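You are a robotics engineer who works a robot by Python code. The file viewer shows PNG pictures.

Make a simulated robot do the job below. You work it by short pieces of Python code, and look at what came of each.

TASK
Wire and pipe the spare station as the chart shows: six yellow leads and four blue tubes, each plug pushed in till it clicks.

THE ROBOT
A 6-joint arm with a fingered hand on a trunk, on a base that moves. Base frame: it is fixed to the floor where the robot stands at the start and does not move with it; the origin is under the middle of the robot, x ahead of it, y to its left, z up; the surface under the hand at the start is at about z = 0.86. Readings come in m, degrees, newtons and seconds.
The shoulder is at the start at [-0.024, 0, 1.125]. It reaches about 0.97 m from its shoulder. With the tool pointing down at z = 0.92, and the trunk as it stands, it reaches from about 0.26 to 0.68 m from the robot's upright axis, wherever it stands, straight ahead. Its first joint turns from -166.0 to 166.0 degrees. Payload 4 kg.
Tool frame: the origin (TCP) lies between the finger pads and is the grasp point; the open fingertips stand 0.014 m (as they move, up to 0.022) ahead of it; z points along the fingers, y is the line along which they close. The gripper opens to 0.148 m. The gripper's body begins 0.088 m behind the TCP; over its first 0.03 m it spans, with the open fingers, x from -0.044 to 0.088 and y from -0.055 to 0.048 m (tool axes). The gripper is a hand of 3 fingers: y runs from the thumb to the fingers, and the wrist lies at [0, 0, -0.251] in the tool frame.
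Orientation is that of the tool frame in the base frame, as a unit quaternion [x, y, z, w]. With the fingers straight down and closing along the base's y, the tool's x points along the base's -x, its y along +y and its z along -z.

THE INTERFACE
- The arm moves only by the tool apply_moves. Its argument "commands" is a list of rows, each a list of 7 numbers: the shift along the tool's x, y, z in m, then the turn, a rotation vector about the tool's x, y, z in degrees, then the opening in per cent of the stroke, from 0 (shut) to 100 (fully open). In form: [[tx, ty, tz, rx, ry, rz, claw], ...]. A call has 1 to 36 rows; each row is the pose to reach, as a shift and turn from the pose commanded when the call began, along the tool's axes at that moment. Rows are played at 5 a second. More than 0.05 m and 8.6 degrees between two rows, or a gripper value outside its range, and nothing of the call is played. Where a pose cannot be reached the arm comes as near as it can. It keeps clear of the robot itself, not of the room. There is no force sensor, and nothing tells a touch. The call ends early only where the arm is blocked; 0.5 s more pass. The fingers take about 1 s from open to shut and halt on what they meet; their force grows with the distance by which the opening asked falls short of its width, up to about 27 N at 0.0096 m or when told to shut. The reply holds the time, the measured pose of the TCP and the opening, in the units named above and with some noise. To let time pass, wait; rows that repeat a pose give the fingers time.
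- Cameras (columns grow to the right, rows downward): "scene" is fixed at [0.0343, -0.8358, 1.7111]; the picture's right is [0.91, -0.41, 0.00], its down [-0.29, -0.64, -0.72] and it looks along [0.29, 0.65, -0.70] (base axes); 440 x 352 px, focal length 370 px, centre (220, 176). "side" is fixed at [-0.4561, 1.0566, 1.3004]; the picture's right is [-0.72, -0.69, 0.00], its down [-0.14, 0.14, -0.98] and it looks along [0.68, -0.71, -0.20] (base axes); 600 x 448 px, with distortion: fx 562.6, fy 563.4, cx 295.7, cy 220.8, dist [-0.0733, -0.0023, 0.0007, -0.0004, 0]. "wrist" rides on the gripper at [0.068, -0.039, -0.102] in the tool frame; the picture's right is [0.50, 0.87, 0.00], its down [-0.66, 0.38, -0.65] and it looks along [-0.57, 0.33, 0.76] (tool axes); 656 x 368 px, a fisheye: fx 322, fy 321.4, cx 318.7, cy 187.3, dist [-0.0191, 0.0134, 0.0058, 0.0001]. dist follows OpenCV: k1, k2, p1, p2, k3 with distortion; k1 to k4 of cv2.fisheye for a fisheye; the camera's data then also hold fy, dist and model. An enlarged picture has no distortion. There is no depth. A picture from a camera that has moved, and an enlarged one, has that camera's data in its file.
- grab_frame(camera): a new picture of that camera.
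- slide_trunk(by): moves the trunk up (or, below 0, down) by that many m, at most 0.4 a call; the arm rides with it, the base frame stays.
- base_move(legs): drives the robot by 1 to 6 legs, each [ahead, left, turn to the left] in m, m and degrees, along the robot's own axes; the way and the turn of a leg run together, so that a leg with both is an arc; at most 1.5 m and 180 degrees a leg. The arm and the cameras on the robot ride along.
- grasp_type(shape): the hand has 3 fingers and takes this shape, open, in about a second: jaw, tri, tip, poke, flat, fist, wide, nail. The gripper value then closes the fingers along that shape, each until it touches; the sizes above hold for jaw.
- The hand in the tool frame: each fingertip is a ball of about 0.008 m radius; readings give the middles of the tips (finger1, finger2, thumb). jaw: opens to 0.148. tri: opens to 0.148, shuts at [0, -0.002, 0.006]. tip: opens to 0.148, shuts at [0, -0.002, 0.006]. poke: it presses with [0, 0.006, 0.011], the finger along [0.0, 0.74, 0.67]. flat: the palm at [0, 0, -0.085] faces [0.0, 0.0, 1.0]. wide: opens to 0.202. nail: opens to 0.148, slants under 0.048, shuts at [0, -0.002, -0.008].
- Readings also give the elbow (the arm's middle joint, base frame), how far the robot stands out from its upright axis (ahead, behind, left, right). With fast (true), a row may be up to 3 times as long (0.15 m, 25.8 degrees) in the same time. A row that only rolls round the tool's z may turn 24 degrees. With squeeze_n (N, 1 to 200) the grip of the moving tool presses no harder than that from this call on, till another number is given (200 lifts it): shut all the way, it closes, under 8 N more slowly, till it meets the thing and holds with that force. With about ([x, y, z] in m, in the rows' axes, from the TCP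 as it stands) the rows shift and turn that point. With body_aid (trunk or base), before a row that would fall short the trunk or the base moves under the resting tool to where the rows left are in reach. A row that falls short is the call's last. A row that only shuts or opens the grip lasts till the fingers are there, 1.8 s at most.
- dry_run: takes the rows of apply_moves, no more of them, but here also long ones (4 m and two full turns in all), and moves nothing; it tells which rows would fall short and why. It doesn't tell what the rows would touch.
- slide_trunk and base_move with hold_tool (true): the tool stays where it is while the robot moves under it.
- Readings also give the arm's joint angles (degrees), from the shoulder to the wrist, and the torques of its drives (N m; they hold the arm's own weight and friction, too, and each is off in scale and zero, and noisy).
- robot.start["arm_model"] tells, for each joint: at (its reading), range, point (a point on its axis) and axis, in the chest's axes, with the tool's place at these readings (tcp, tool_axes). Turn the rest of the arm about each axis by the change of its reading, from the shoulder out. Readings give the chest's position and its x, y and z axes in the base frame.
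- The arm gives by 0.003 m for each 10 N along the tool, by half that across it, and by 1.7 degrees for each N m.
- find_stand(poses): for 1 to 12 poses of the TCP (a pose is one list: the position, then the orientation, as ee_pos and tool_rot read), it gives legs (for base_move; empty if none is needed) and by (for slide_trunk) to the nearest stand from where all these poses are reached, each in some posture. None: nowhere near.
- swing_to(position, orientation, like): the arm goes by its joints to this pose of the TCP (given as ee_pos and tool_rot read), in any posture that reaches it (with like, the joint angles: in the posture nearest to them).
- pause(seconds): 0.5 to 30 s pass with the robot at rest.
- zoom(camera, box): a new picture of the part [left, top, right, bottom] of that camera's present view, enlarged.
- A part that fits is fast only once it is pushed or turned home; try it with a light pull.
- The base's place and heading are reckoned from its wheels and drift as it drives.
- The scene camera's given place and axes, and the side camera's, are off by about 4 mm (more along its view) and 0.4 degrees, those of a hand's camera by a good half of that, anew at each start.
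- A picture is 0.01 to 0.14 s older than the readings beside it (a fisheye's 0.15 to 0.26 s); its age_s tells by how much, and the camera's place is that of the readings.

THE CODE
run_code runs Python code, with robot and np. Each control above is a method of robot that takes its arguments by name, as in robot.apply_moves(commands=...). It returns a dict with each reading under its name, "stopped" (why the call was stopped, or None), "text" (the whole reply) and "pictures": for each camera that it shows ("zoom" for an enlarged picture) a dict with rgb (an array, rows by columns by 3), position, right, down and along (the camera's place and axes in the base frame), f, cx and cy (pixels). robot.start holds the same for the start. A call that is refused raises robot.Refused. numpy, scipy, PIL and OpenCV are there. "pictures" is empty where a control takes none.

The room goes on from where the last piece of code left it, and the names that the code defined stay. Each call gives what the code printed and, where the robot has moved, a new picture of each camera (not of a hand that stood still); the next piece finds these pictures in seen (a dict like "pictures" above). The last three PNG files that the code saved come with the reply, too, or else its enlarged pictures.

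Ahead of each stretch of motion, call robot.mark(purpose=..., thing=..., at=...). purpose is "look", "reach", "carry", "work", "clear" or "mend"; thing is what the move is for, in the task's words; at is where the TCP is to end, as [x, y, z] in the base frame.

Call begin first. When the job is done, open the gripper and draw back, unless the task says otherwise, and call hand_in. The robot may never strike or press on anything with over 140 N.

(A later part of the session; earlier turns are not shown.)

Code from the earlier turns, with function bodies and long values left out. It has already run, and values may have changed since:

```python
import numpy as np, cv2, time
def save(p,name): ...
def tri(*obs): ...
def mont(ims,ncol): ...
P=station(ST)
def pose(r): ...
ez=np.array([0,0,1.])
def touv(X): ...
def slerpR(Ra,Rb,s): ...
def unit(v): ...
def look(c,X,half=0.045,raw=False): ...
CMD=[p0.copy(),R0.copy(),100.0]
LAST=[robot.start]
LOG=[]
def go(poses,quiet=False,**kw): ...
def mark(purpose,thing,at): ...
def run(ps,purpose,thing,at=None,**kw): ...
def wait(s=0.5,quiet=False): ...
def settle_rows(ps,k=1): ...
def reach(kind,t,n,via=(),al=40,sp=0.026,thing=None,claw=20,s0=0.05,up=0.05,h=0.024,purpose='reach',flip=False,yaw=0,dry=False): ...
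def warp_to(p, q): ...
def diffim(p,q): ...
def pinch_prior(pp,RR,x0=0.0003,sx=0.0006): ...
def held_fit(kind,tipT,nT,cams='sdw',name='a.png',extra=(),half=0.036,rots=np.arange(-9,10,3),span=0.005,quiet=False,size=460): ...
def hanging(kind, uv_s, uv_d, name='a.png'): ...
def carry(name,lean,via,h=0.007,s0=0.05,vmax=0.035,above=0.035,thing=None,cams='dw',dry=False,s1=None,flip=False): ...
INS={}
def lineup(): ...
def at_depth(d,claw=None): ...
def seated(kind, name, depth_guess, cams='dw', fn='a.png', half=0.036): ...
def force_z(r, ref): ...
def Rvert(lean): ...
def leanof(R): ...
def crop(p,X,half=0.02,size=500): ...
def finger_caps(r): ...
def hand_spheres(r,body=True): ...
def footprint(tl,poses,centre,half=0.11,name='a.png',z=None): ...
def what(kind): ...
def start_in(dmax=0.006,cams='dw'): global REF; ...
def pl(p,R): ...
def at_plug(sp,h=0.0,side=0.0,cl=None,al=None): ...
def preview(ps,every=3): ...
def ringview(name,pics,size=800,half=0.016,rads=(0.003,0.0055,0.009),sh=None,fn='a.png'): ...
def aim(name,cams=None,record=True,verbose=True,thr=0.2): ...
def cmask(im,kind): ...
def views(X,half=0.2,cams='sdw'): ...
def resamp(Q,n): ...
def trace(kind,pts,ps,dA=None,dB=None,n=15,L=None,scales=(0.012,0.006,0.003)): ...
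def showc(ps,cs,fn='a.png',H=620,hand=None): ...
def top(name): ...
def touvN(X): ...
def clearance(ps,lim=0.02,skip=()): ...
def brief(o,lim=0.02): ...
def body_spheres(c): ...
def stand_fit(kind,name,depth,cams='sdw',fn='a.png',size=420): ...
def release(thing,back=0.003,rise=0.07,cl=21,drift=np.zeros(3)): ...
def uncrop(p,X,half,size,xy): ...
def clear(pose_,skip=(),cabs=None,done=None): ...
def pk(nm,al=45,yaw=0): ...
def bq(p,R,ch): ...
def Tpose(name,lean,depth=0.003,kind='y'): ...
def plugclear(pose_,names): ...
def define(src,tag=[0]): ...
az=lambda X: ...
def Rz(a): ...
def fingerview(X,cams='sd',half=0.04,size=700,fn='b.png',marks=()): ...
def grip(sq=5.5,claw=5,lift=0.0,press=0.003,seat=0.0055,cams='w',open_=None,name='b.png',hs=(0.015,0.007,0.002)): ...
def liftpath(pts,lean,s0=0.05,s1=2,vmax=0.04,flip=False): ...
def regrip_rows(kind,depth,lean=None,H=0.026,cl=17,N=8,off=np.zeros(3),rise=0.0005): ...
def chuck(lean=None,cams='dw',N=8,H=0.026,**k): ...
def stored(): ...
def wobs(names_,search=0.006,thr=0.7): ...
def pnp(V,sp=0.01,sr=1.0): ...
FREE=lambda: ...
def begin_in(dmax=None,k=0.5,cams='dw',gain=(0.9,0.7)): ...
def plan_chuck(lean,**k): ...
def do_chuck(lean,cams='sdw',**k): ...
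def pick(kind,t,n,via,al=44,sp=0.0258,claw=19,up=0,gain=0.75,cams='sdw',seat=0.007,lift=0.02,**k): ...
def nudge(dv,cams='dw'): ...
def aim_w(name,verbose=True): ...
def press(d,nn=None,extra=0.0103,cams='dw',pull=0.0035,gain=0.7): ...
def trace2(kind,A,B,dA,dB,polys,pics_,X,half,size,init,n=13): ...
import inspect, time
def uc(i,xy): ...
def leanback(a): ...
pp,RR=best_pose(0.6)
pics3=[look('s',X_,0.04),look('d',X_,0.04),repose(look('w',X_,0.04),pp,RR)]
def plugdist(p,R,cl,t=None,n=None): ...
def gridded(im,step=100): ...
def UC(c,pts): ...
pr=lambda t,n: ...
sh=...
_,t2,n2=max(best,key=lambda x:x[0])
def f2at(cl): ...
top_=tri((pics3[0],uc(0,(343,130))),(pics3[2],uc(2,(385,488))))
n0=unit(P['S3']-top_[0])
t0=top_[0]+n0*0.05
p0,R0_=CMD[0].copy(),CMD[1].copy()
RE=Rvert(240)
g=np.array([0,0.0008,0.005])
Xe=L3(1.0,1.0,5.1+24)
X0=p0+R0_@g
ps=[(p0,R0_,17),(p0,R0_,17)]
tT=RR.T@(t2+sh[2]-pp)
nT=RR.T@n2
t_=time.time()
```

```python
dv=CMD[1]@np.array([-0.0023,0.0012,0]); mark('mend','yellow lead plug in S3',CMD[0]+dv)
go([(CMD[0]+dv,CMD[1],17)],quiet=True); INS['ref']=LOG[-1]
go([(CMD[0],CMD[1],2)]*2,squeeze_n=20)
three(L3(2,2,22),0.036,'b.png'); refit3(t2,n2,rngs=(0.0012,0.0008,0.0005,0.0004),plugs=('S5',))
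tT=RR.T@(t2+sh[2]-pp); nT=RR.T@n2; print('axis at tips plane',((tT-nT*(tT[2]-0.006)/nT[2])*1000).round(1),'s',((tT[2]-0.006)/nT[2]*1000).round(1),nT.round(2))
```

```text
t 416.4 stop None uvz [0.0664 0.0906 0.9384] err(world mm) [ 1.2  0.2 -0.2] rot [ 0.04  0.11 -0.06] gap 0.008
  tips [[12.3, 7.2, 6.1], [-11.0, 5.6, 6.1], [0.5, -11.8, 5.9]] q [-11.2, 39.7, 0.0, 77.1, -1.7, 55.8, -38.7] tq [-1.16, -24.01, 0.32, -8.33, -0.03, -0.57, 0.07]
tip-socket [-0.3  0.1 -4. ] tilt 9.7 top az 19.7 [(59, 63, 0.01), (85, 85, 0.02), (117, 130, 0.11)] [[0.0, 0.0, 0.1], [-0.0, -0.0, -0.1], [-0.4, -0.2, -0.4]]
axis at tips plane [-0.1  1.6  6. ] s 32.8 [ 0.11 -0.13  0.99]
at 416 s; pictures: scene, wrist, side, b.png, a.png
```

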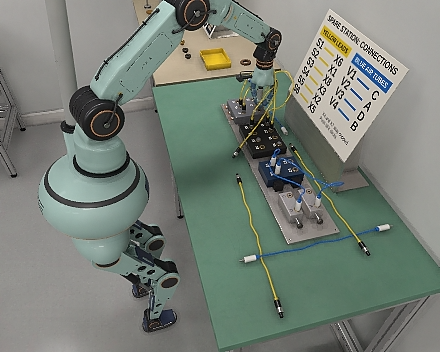

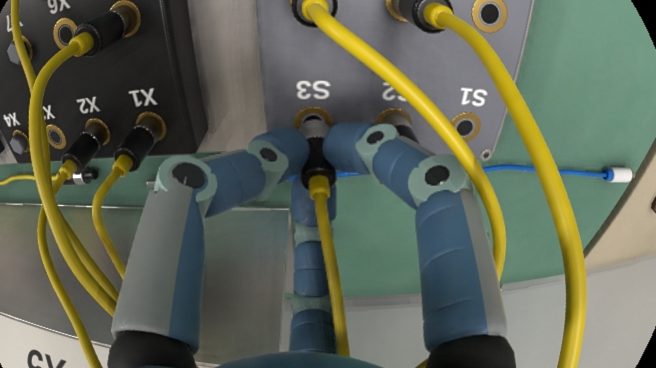

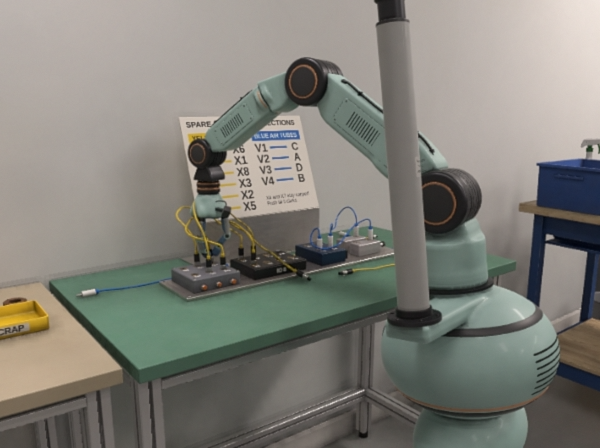

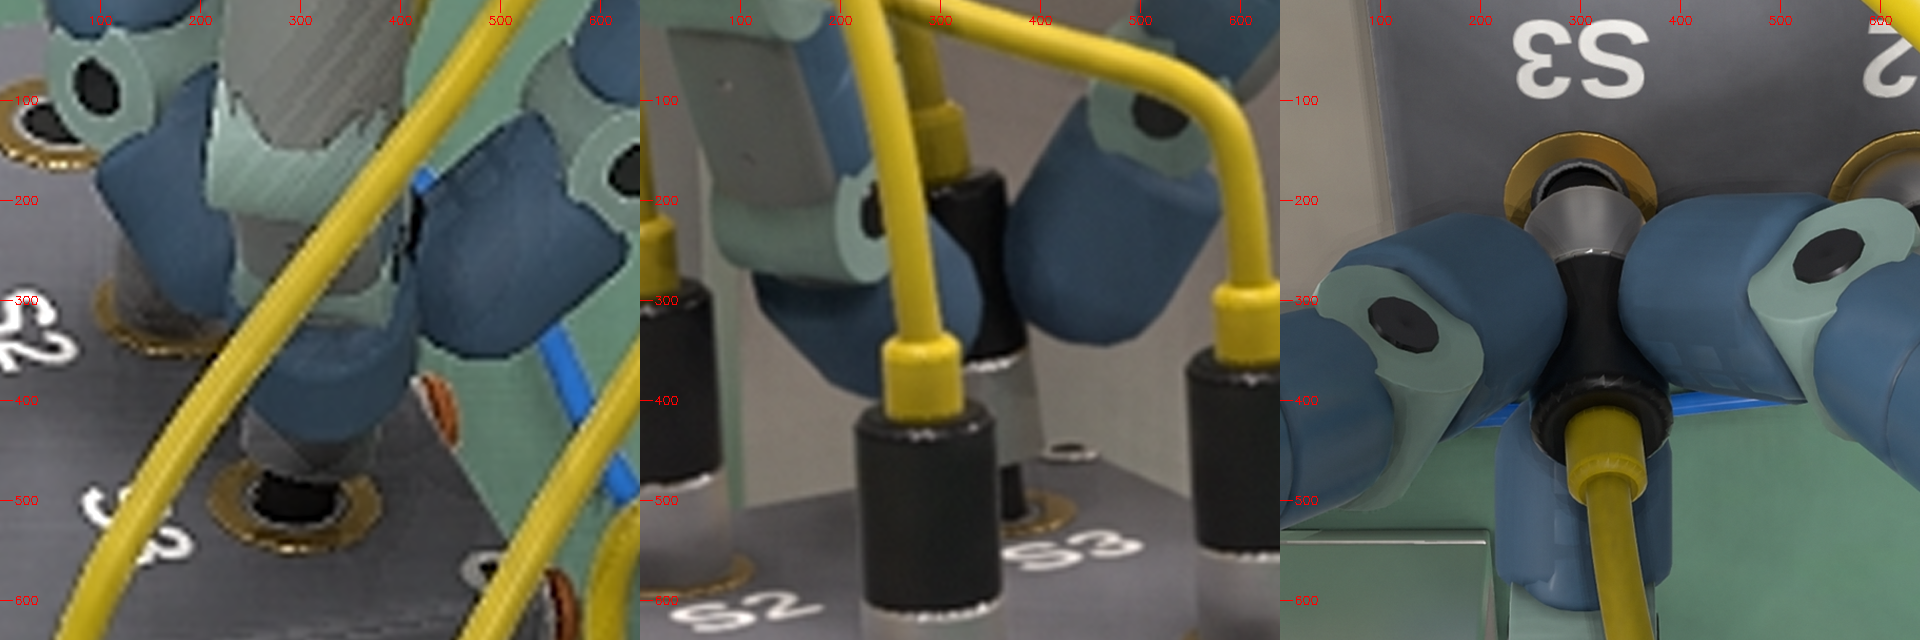

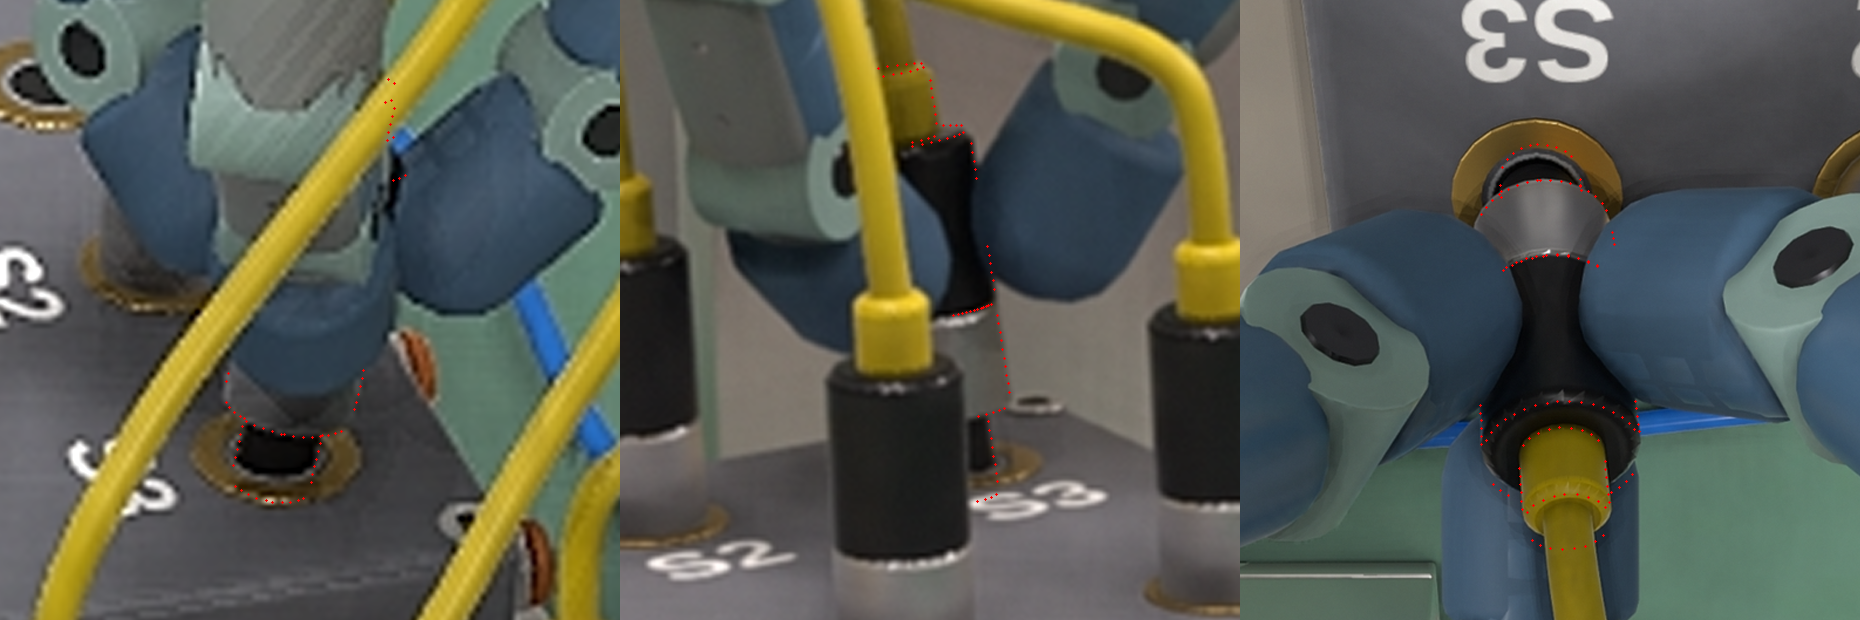

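```python
define('''
def right_up(n_,name,frac=0.55,depth=0.002):
    p0,R0_=CMD[0].copy(),CMD[1].copy(); piv=P[name]-ez*depth*0.5; ax=np.cross(n_,-ez); ang=np.arcsin(np.linalg.norm(ax))*frac; ax=unit(ax); ps=[]
    for f_ in (0.5,1.0):
        Q_=Rot.from_rotvec(ax*ang*f_).as_matrix(); ps.append((piv+Q_@(p0-piv)-ez*0.0003*f_,Q_@R0_,2))
    run(ps,'work',what(HELD['kind'])+' into '+name,quiet=True); return Q_@n_
''')
nn=right_up(n2,'S3',0.55,0.004)
print(press(0.004,nn,cams='sdw',gain=1.0))
```

```text
rows 2 margin 63 maxstep 5 err 0.0000 q end [-11.  36.  84.  -2.  47. -38.] min|q6| 47
t 419.1 stop None uvz [0.0599 0.0889 0.9309] err(world mm) [0.1 0.6 8.7] rot [ 0.37 -0.59 -0.09] gap 0.0085
  tips [[11.0, 7.5, 6.0], [-11.0, 5.6, 6.1], [0.1, -9.6, 4.6]] q [-11.2, 36.4, 0.0, 85.7, -1.9, 44.8, -38.4] tq [-1.48, -10.15, -0.51, -0.04, 0.24, 0.42, 0.01]
push force [ 0.8 -0.7 24.1] hand moved 7.2
depth 10.33 top leans (u,v deg) [1.2 2. ] [(44, 45, 0.02), (74, 88, 0.02), (101, 108, 0.09)] [[-0.0, 0.0, 0.0], [0.0, 0.0, 0.0], [-2.7, -0.3, -3.3]]
t 421.0 stop None uvz [0.0601 0.0886 0.9346] err(world mm) [ 0.3  0.3 -1.1] rot [-0.02  0.04 -0.1 ] gap 0.0062
  tips [[12.7, 7.1, 6.5], [-11.2, 5.6, 7.1], [0.0, -10.9, 5.0]] q [-11.3, 35.9, 0.0, 85.6, -2.0, 45.8, -38.4] tq [-2.09, -26.19, 0.05, -9.26, 0.22, -0.01, 0.07]
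pull force [ 1.4 -0.7 -4. ]
depth 10.45 top leans (u,v deg) [1.5 1.5] [(55, 57, 0.03), (91, 110, 0.09), (100, 109, 0.14)] [[0.0, 0.0, 0.0], [0.0, 0.0, -0.0], [0.7, -1.0, -1.1]]
(np.float64(0.010334874530986138), np.float64(0.010452021201772466))
at 421 s; pictures: scene, wrist, side, a.png
```

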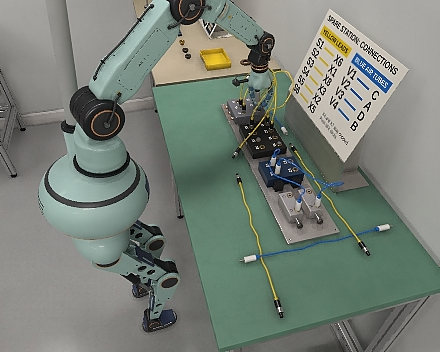

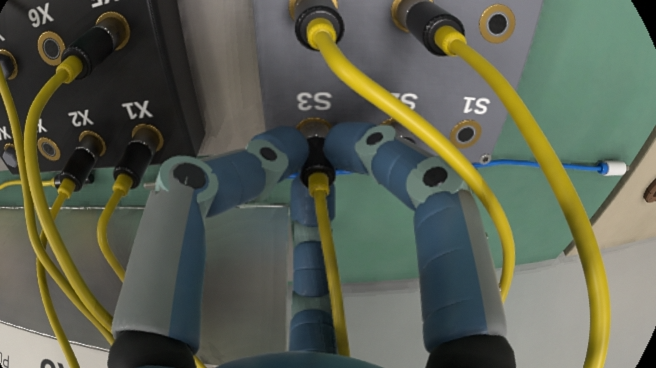

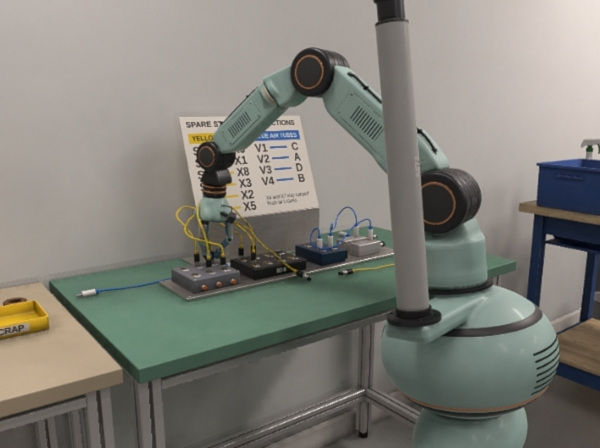

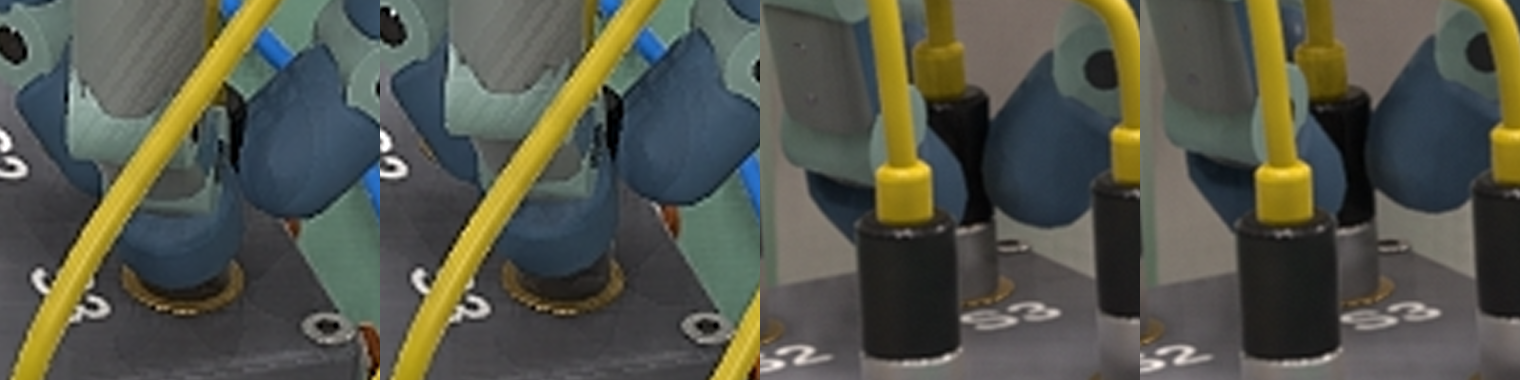

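```python
mark('work','yellow lead plug in S3',CMD[0]+ez*0.002)
r=go([(CMD[0]+ez*0.002,CMD[1],2)]); print(force_z(r,INS['ref']))
three(L3(0,0,16),0.03,'a.png')
```

```text
t 421.6 stop None uvz [0.0605 0.0892 0.9361] err(world mm) [ 0.8  0.8 -1.6] rot [-0.02  0.04 -0.1 ] gap 0.0063
  tips [[12.7, 7.1, 6.5], [-11.2, 5.6, 7.1], [0.0, -10.9, 5.0]] q [-11.3, 35.8, 0.0, 85.4, -1.9, 46.0, -38.4] tq [-1.61, -26.55, -0.04, -9.53, 0.14, -0.21, 0.02]
[ 0.6 -0.2 -4.2]
at 422 s; pictures: scene, wrist, side, a.png
```

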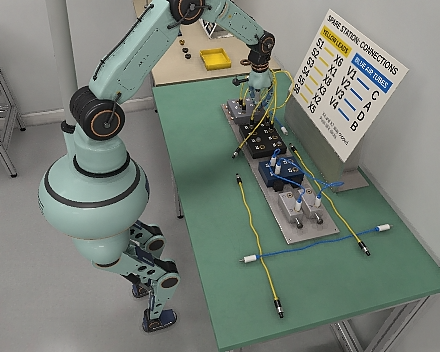

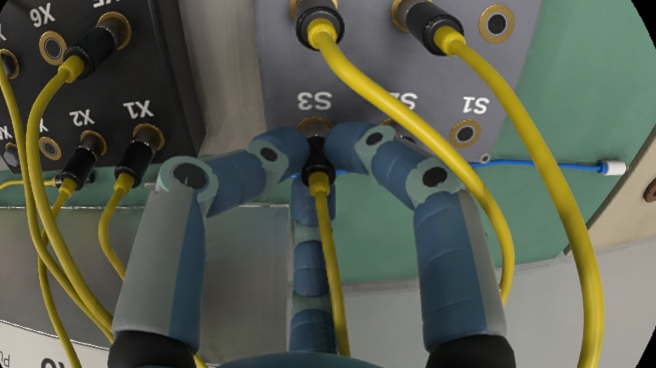

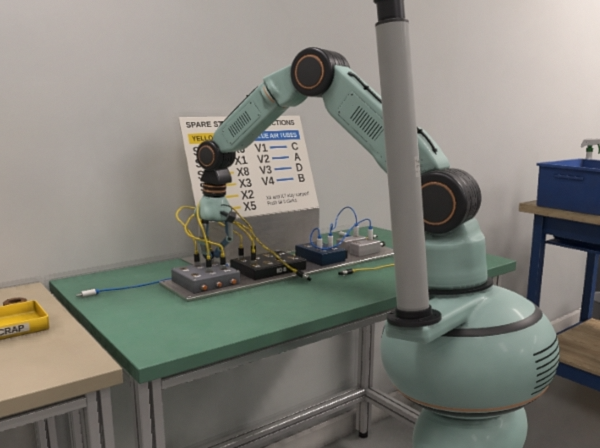

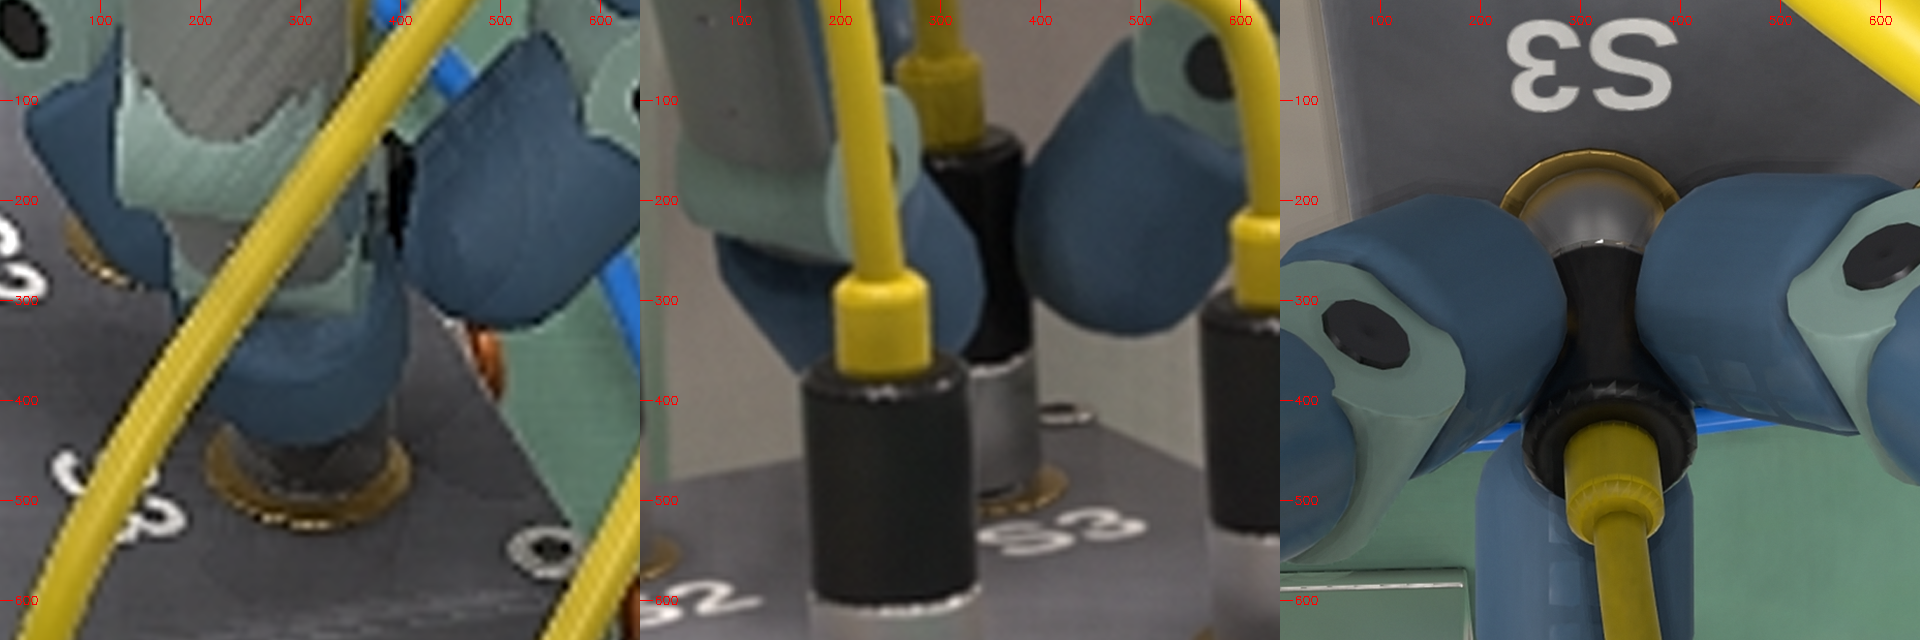

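```python
refit3(P['S3']-ez*0.009,-ez,rngs=(0.0012,0.0008,0.0005,0.0004),plugs=('S5',))
ims=[]
for nm in ('S3','S6','S5','X5'):
    for c in 'sd':
        X=P[nm]+ez*0.006; ims.append(crop(look(c,X,0.02),X,0.016,440))
save(mont([ims[i] for i in (0,2,4,6,1,3,5,7)],4),'b.png')
for r_ in LOG[-6:]: print(r_['time_s'],touv(pose(r_)[0]).round(4),force_z(r_,INS['ref']))
```

```text
tip-socket [ 0.5 -0.1 -9.2] tilt 1.5 top az 75.9 [(64, 83, 0.06), (74, 79, 0.08), (107, 122, 0.1)] [[-0.1, -0.0, -0.1], [0.0, 0.0, 0.1], [0.6, -0.7, -0.5]]
414.6 [0.0662 0.091  0.938 ] [0. 0. 0.]
416.4 [0.0664 0.0906 0.9384] [-1.2  0.2  1.2]
417.3 [0.0622 0.0891 0.9381] [-0.5  0.7  5.7]
419.1 [0.0599 0.0889 0.9309] [ 0.8 -0.7 24.1]
421.0 [0.0601 0.0886 0.9346] [ 1.4 -0.7 -4. ]
421.6 [0.0605 0.0892 0.9361] [ 0.6 -0.2 -4.2]
at 422 s; pictures: a.png, b.png
```

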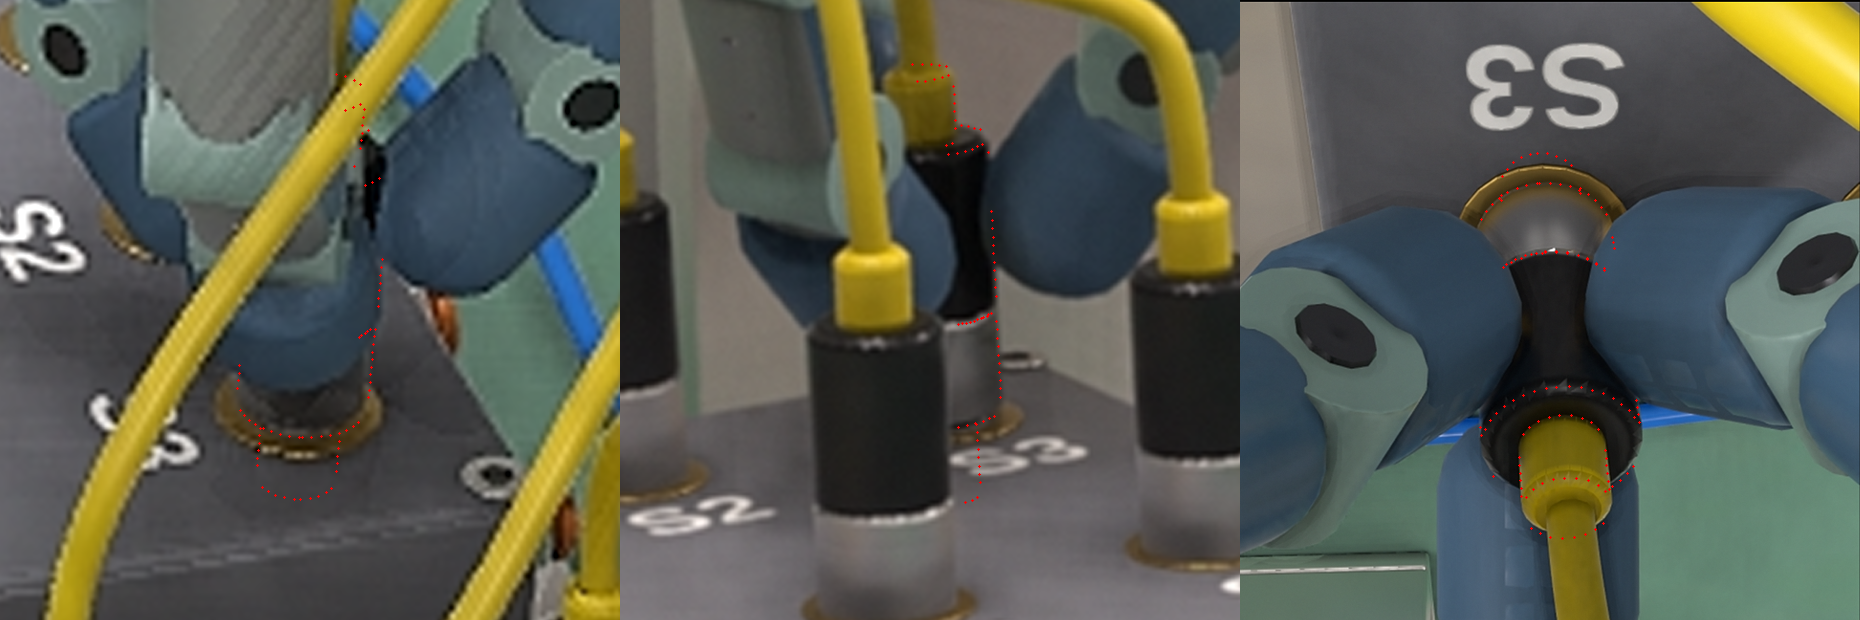

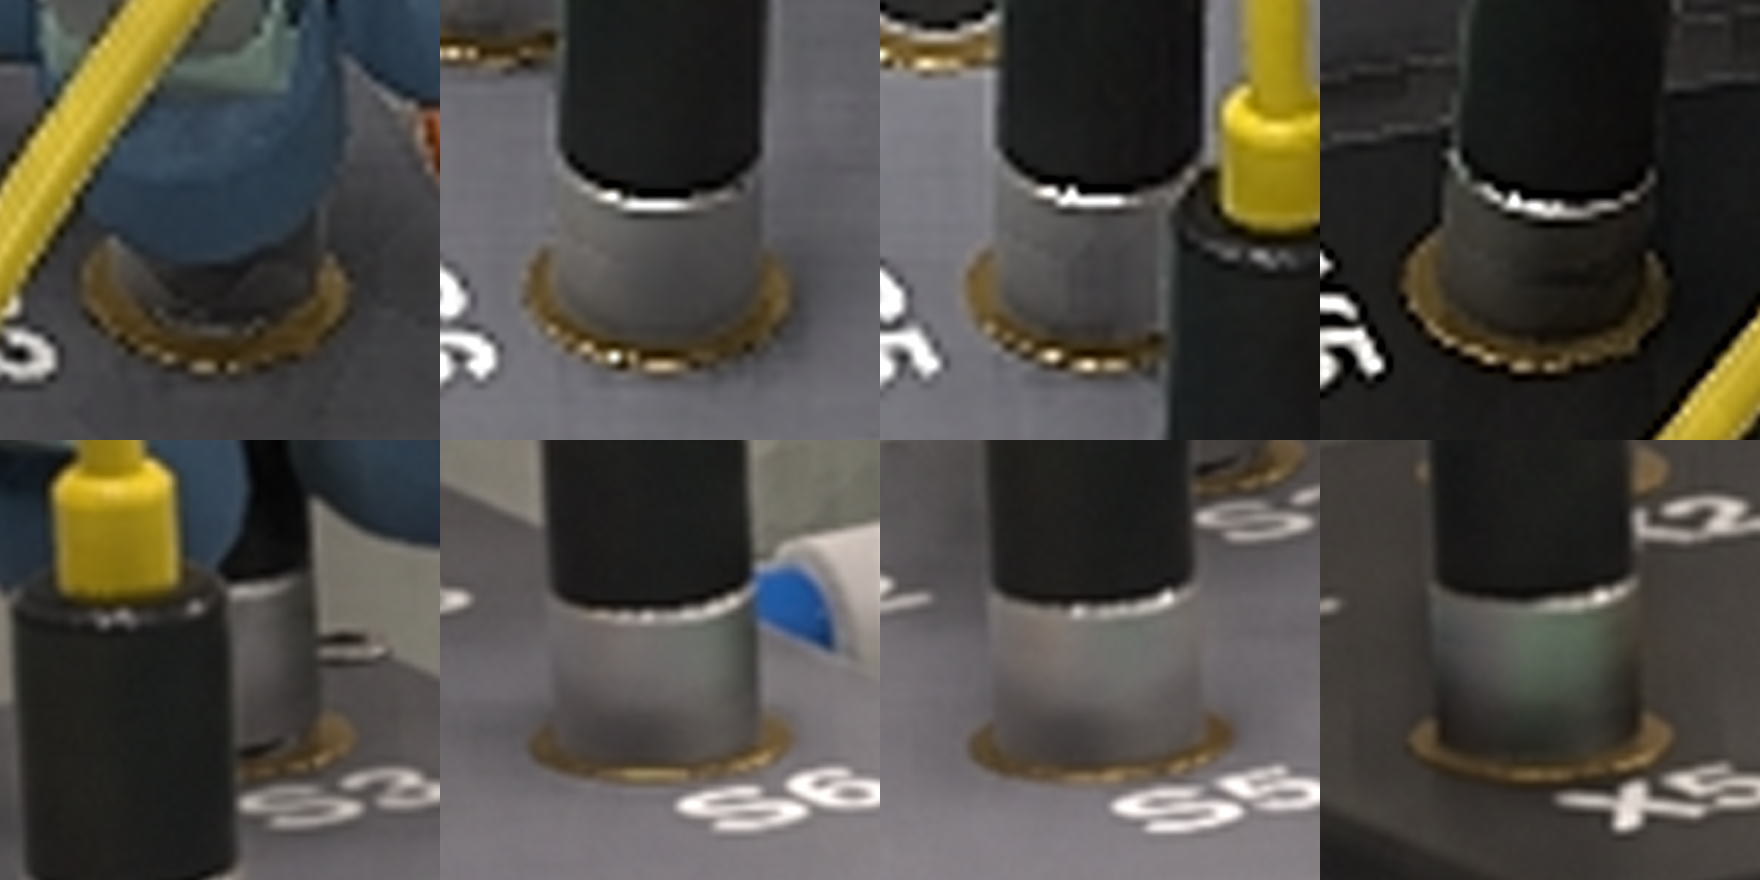

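```python
p0=CMD[0].copy(); mark('mend','yellow lead plug in S3',p0+ez*0.012)
r=go([(p0+ez*h,CMD[1],2) for h in (0.002,0.006,0.010,0.012)]); print(force_z(r,INS['ref']))
three(L3(0,0,22),0.036,'b.png'); refit3(P['S3']+ez*0.0038,-ez,rngs=(0.002,0.0012,0.0008,0.0005,0.0004),plugs=('S5',))
tT=RR.T@(t2+sh[2]-pp); nT=RR.T@n2; print('axis at tips plane',((tT-nT*(tT[2]-0.006)/nT[2])*1000).round(1),'s',((tT[2]-0.006)/nT[2]*1000).round(1),nT.round(2))
```

```text
t 423.3 stop None uvz [0.06   0.0876 0.9504] err(world mm) [-0.  -0.7  0.7] rot [ 0.05 -0.11  0.01] gap 0.0067
  tips [[12.7, 7.1, 6.5], [-11.2, 5.6, 7.1], [0.0, -10.9, 5.0]] q [-11.3, 34.7, 0.0, 85.1, -2.0, 47.4, -38.4] tq [-0.61, -22.09, -0.25, -7.68, 0.12, -0.05, -0.01]
[0.3 0.5 2.7]
tip-socket [ 0.1 -0.8  5.8] tilt 2.5 top az 75.6 [(72, 74, 0.07), (97, 101, 0.08), (116, 123, 0.1)] [[-0.0, -0.0, -0.0], [0.0, 0.0, 0.1], [-0.4, -0.8, -0.4]]
axis at tips plane [-0.7  2.3  6. ] s 34.3 [ 0.05 -0.11  0.99]
at 423 s; pictures: scene, wrist, side, b.png, a.png
```

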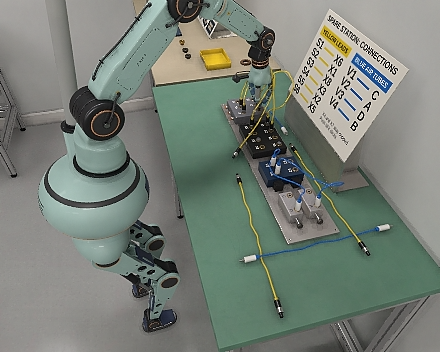

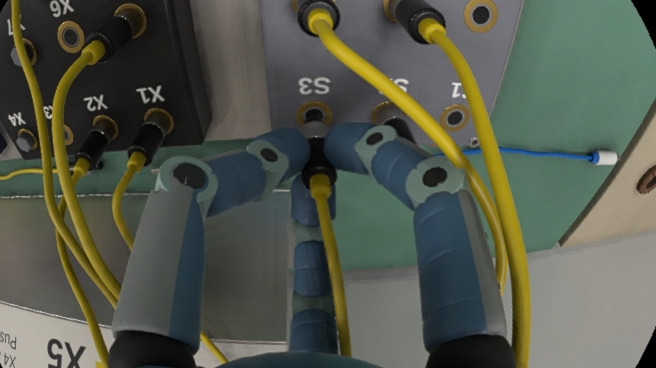

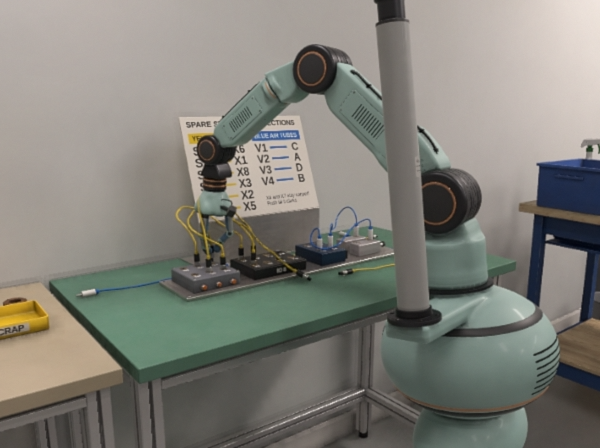

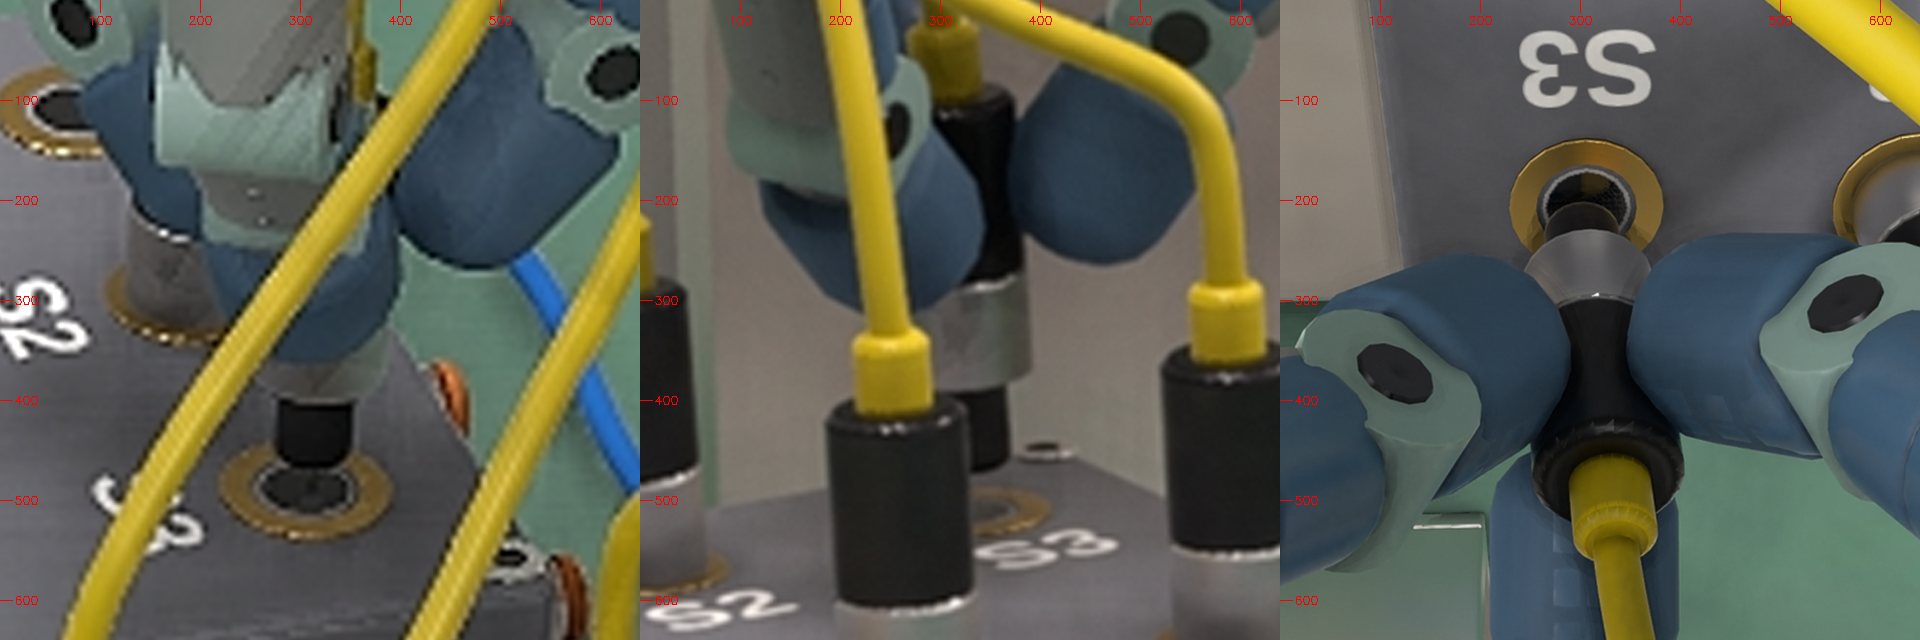

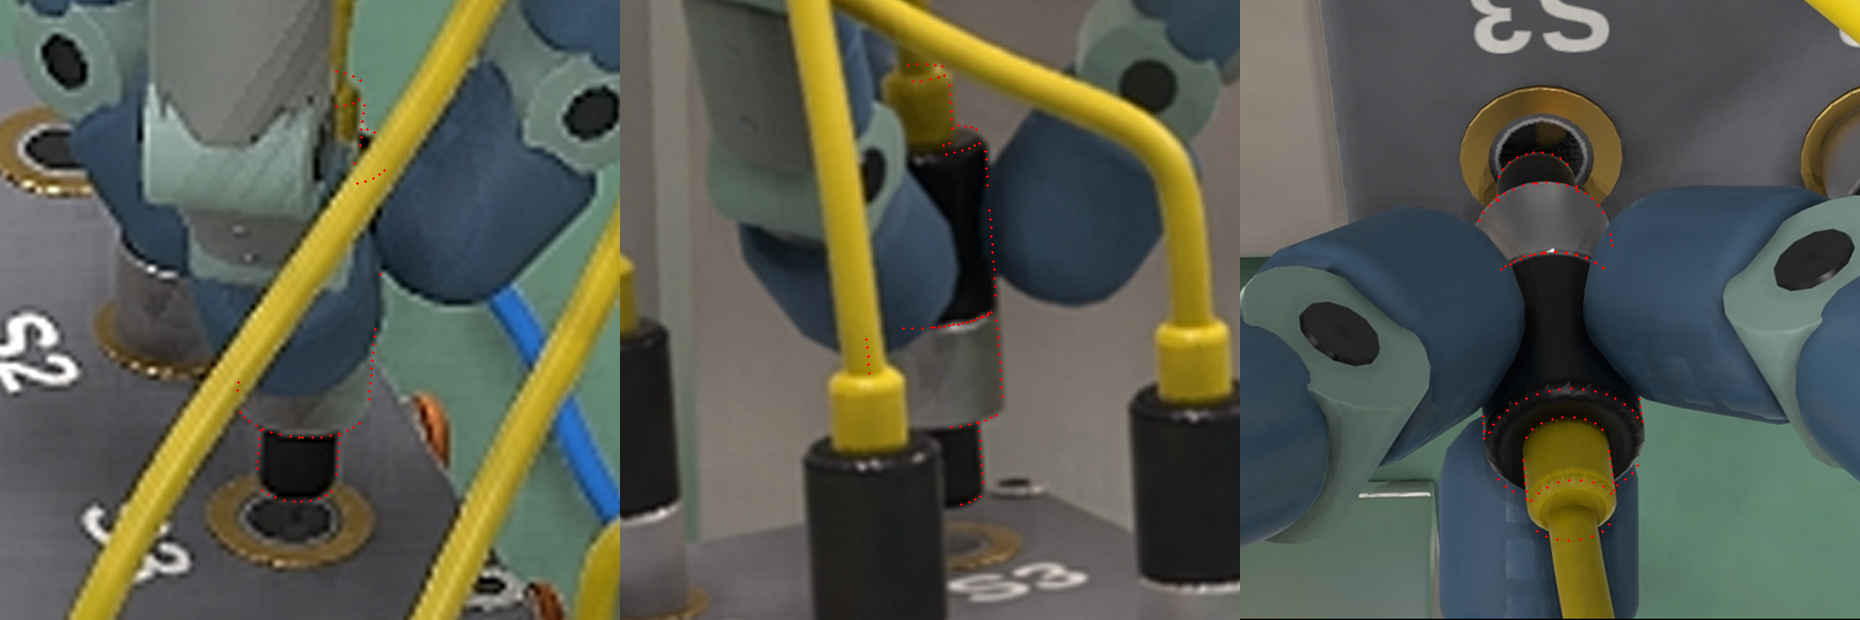

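```python
define('''
def repress(name,t_,n_,extra=0.011,pull=0.005,cams='sdw'):
    kind=HELD['kind']; p0,R0_=CMD[0].copy(),CMD[1].copy(); e=t_-P[name]; ax=np.cross(n_,-ez); Q_=Rot.from_rotvec(ax*0.9).as_matrix()
    piv=t_; R=Q_@R0_; p1=piv+Q_@(p0-piv)-e           # command with the tip at the mouth
    INS['ref']=LOG[-1]; full=NOSE[kind]+0.0004; mark('work',what(kind)+' into '+name,p1-ez*full)
    r=go([(p1+ez*h,R,2) for h in (e[2]*0.6,0.001,-0.002,-0.006,-0.011,-full-extra*0.5,-full-extra*0.85,-full-extra,-full-extra)]); print('push force',force_z(r,INS['ref']))
    X=P[name]+ez*0.012; a={c:look(c,X,0.036) for c in cams if c!='w'}; d1,_=stand_fit(kind,name,NOSE[kind],cams=cams,fn=None)
    r=go([(p1-ez*x,R,2) for x in (full+0.005,full,full-pull,full-pull)]); print('pull force',force_z(r,INS['ref']))
    b={c:look(c,X,0.036) for c in a}; d2,_=stand_fit(kind,name,NOSE[kind],cams=cams,fn=None)
    save(mont([crop(x[c],X,0.024,480) for c in a for x in (a,b)],2*len(a)),'a.png'); return d1,d2
''')
print(repress('S3',t2,n2))
```

```text
t 425.4 stop None uvz [0.0598 0.0875 0.9302] err(world mm) [ 0.3 -0.1  7.8] rot [-0.04 -0.4  -0.07] gap 0.0075
  tips [[10.0, 6.5, 6.4], [-11.9, 6.8, 6.1], [-1.0, -9.5, 5.4]] q [-10.4, 35.6, 0.0, 87.2, 0.7, 42.9, -41.0] tq [-0.67, -10.18, -0.07, -0.79, -0.08, 0.05, 0.02]
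push force [-1.7 -0.4 21.8]
depth 10.56 top leans (u,v deg) [0.5 0.7] [(34, 35, 0.01), (62, 78, 0.05), (99, 106, 0.09)] [[-0.0, -0.0, -0.0], [0.0, 0.0, 0.0], [-2.6, -0.4, -3.4]]
t 426.7 stop None uvz [0.0608 0.0869 0.9345] err(world mm) [ 1.2 -0.9 -3.9] rot [-0.28  0.29 -0.06] gap 0.0062
  tips [[11.9, 7.1, 6.9], [-11.8, 5.9, 6.6], [-0.1, -11.4, 6.2]] q [-10.5, 35.2, 0.0, 86.9, 0.5, 44.0, -40.8] tq [-0.99, -27.31, 0.34, -10.19, 0.05, -0.41, 0.02]
pull force [-0.4  0.  -8. ]
depth 8.78 top leans (u,v deg) [1.6 0.6] [(49, 53, 0.03), (92, 114, 0.08), (102, 112, 0.12)] [[-0.0, 0.0, -0.0], [0.0, 0.0, 0.0], [0.5, -1.1, -0.4]]
(np.float64(0.010561872146304552), np.float64(0.008777546417723103))
at 427 s; pictures: scene, wrist, side, a.png
```

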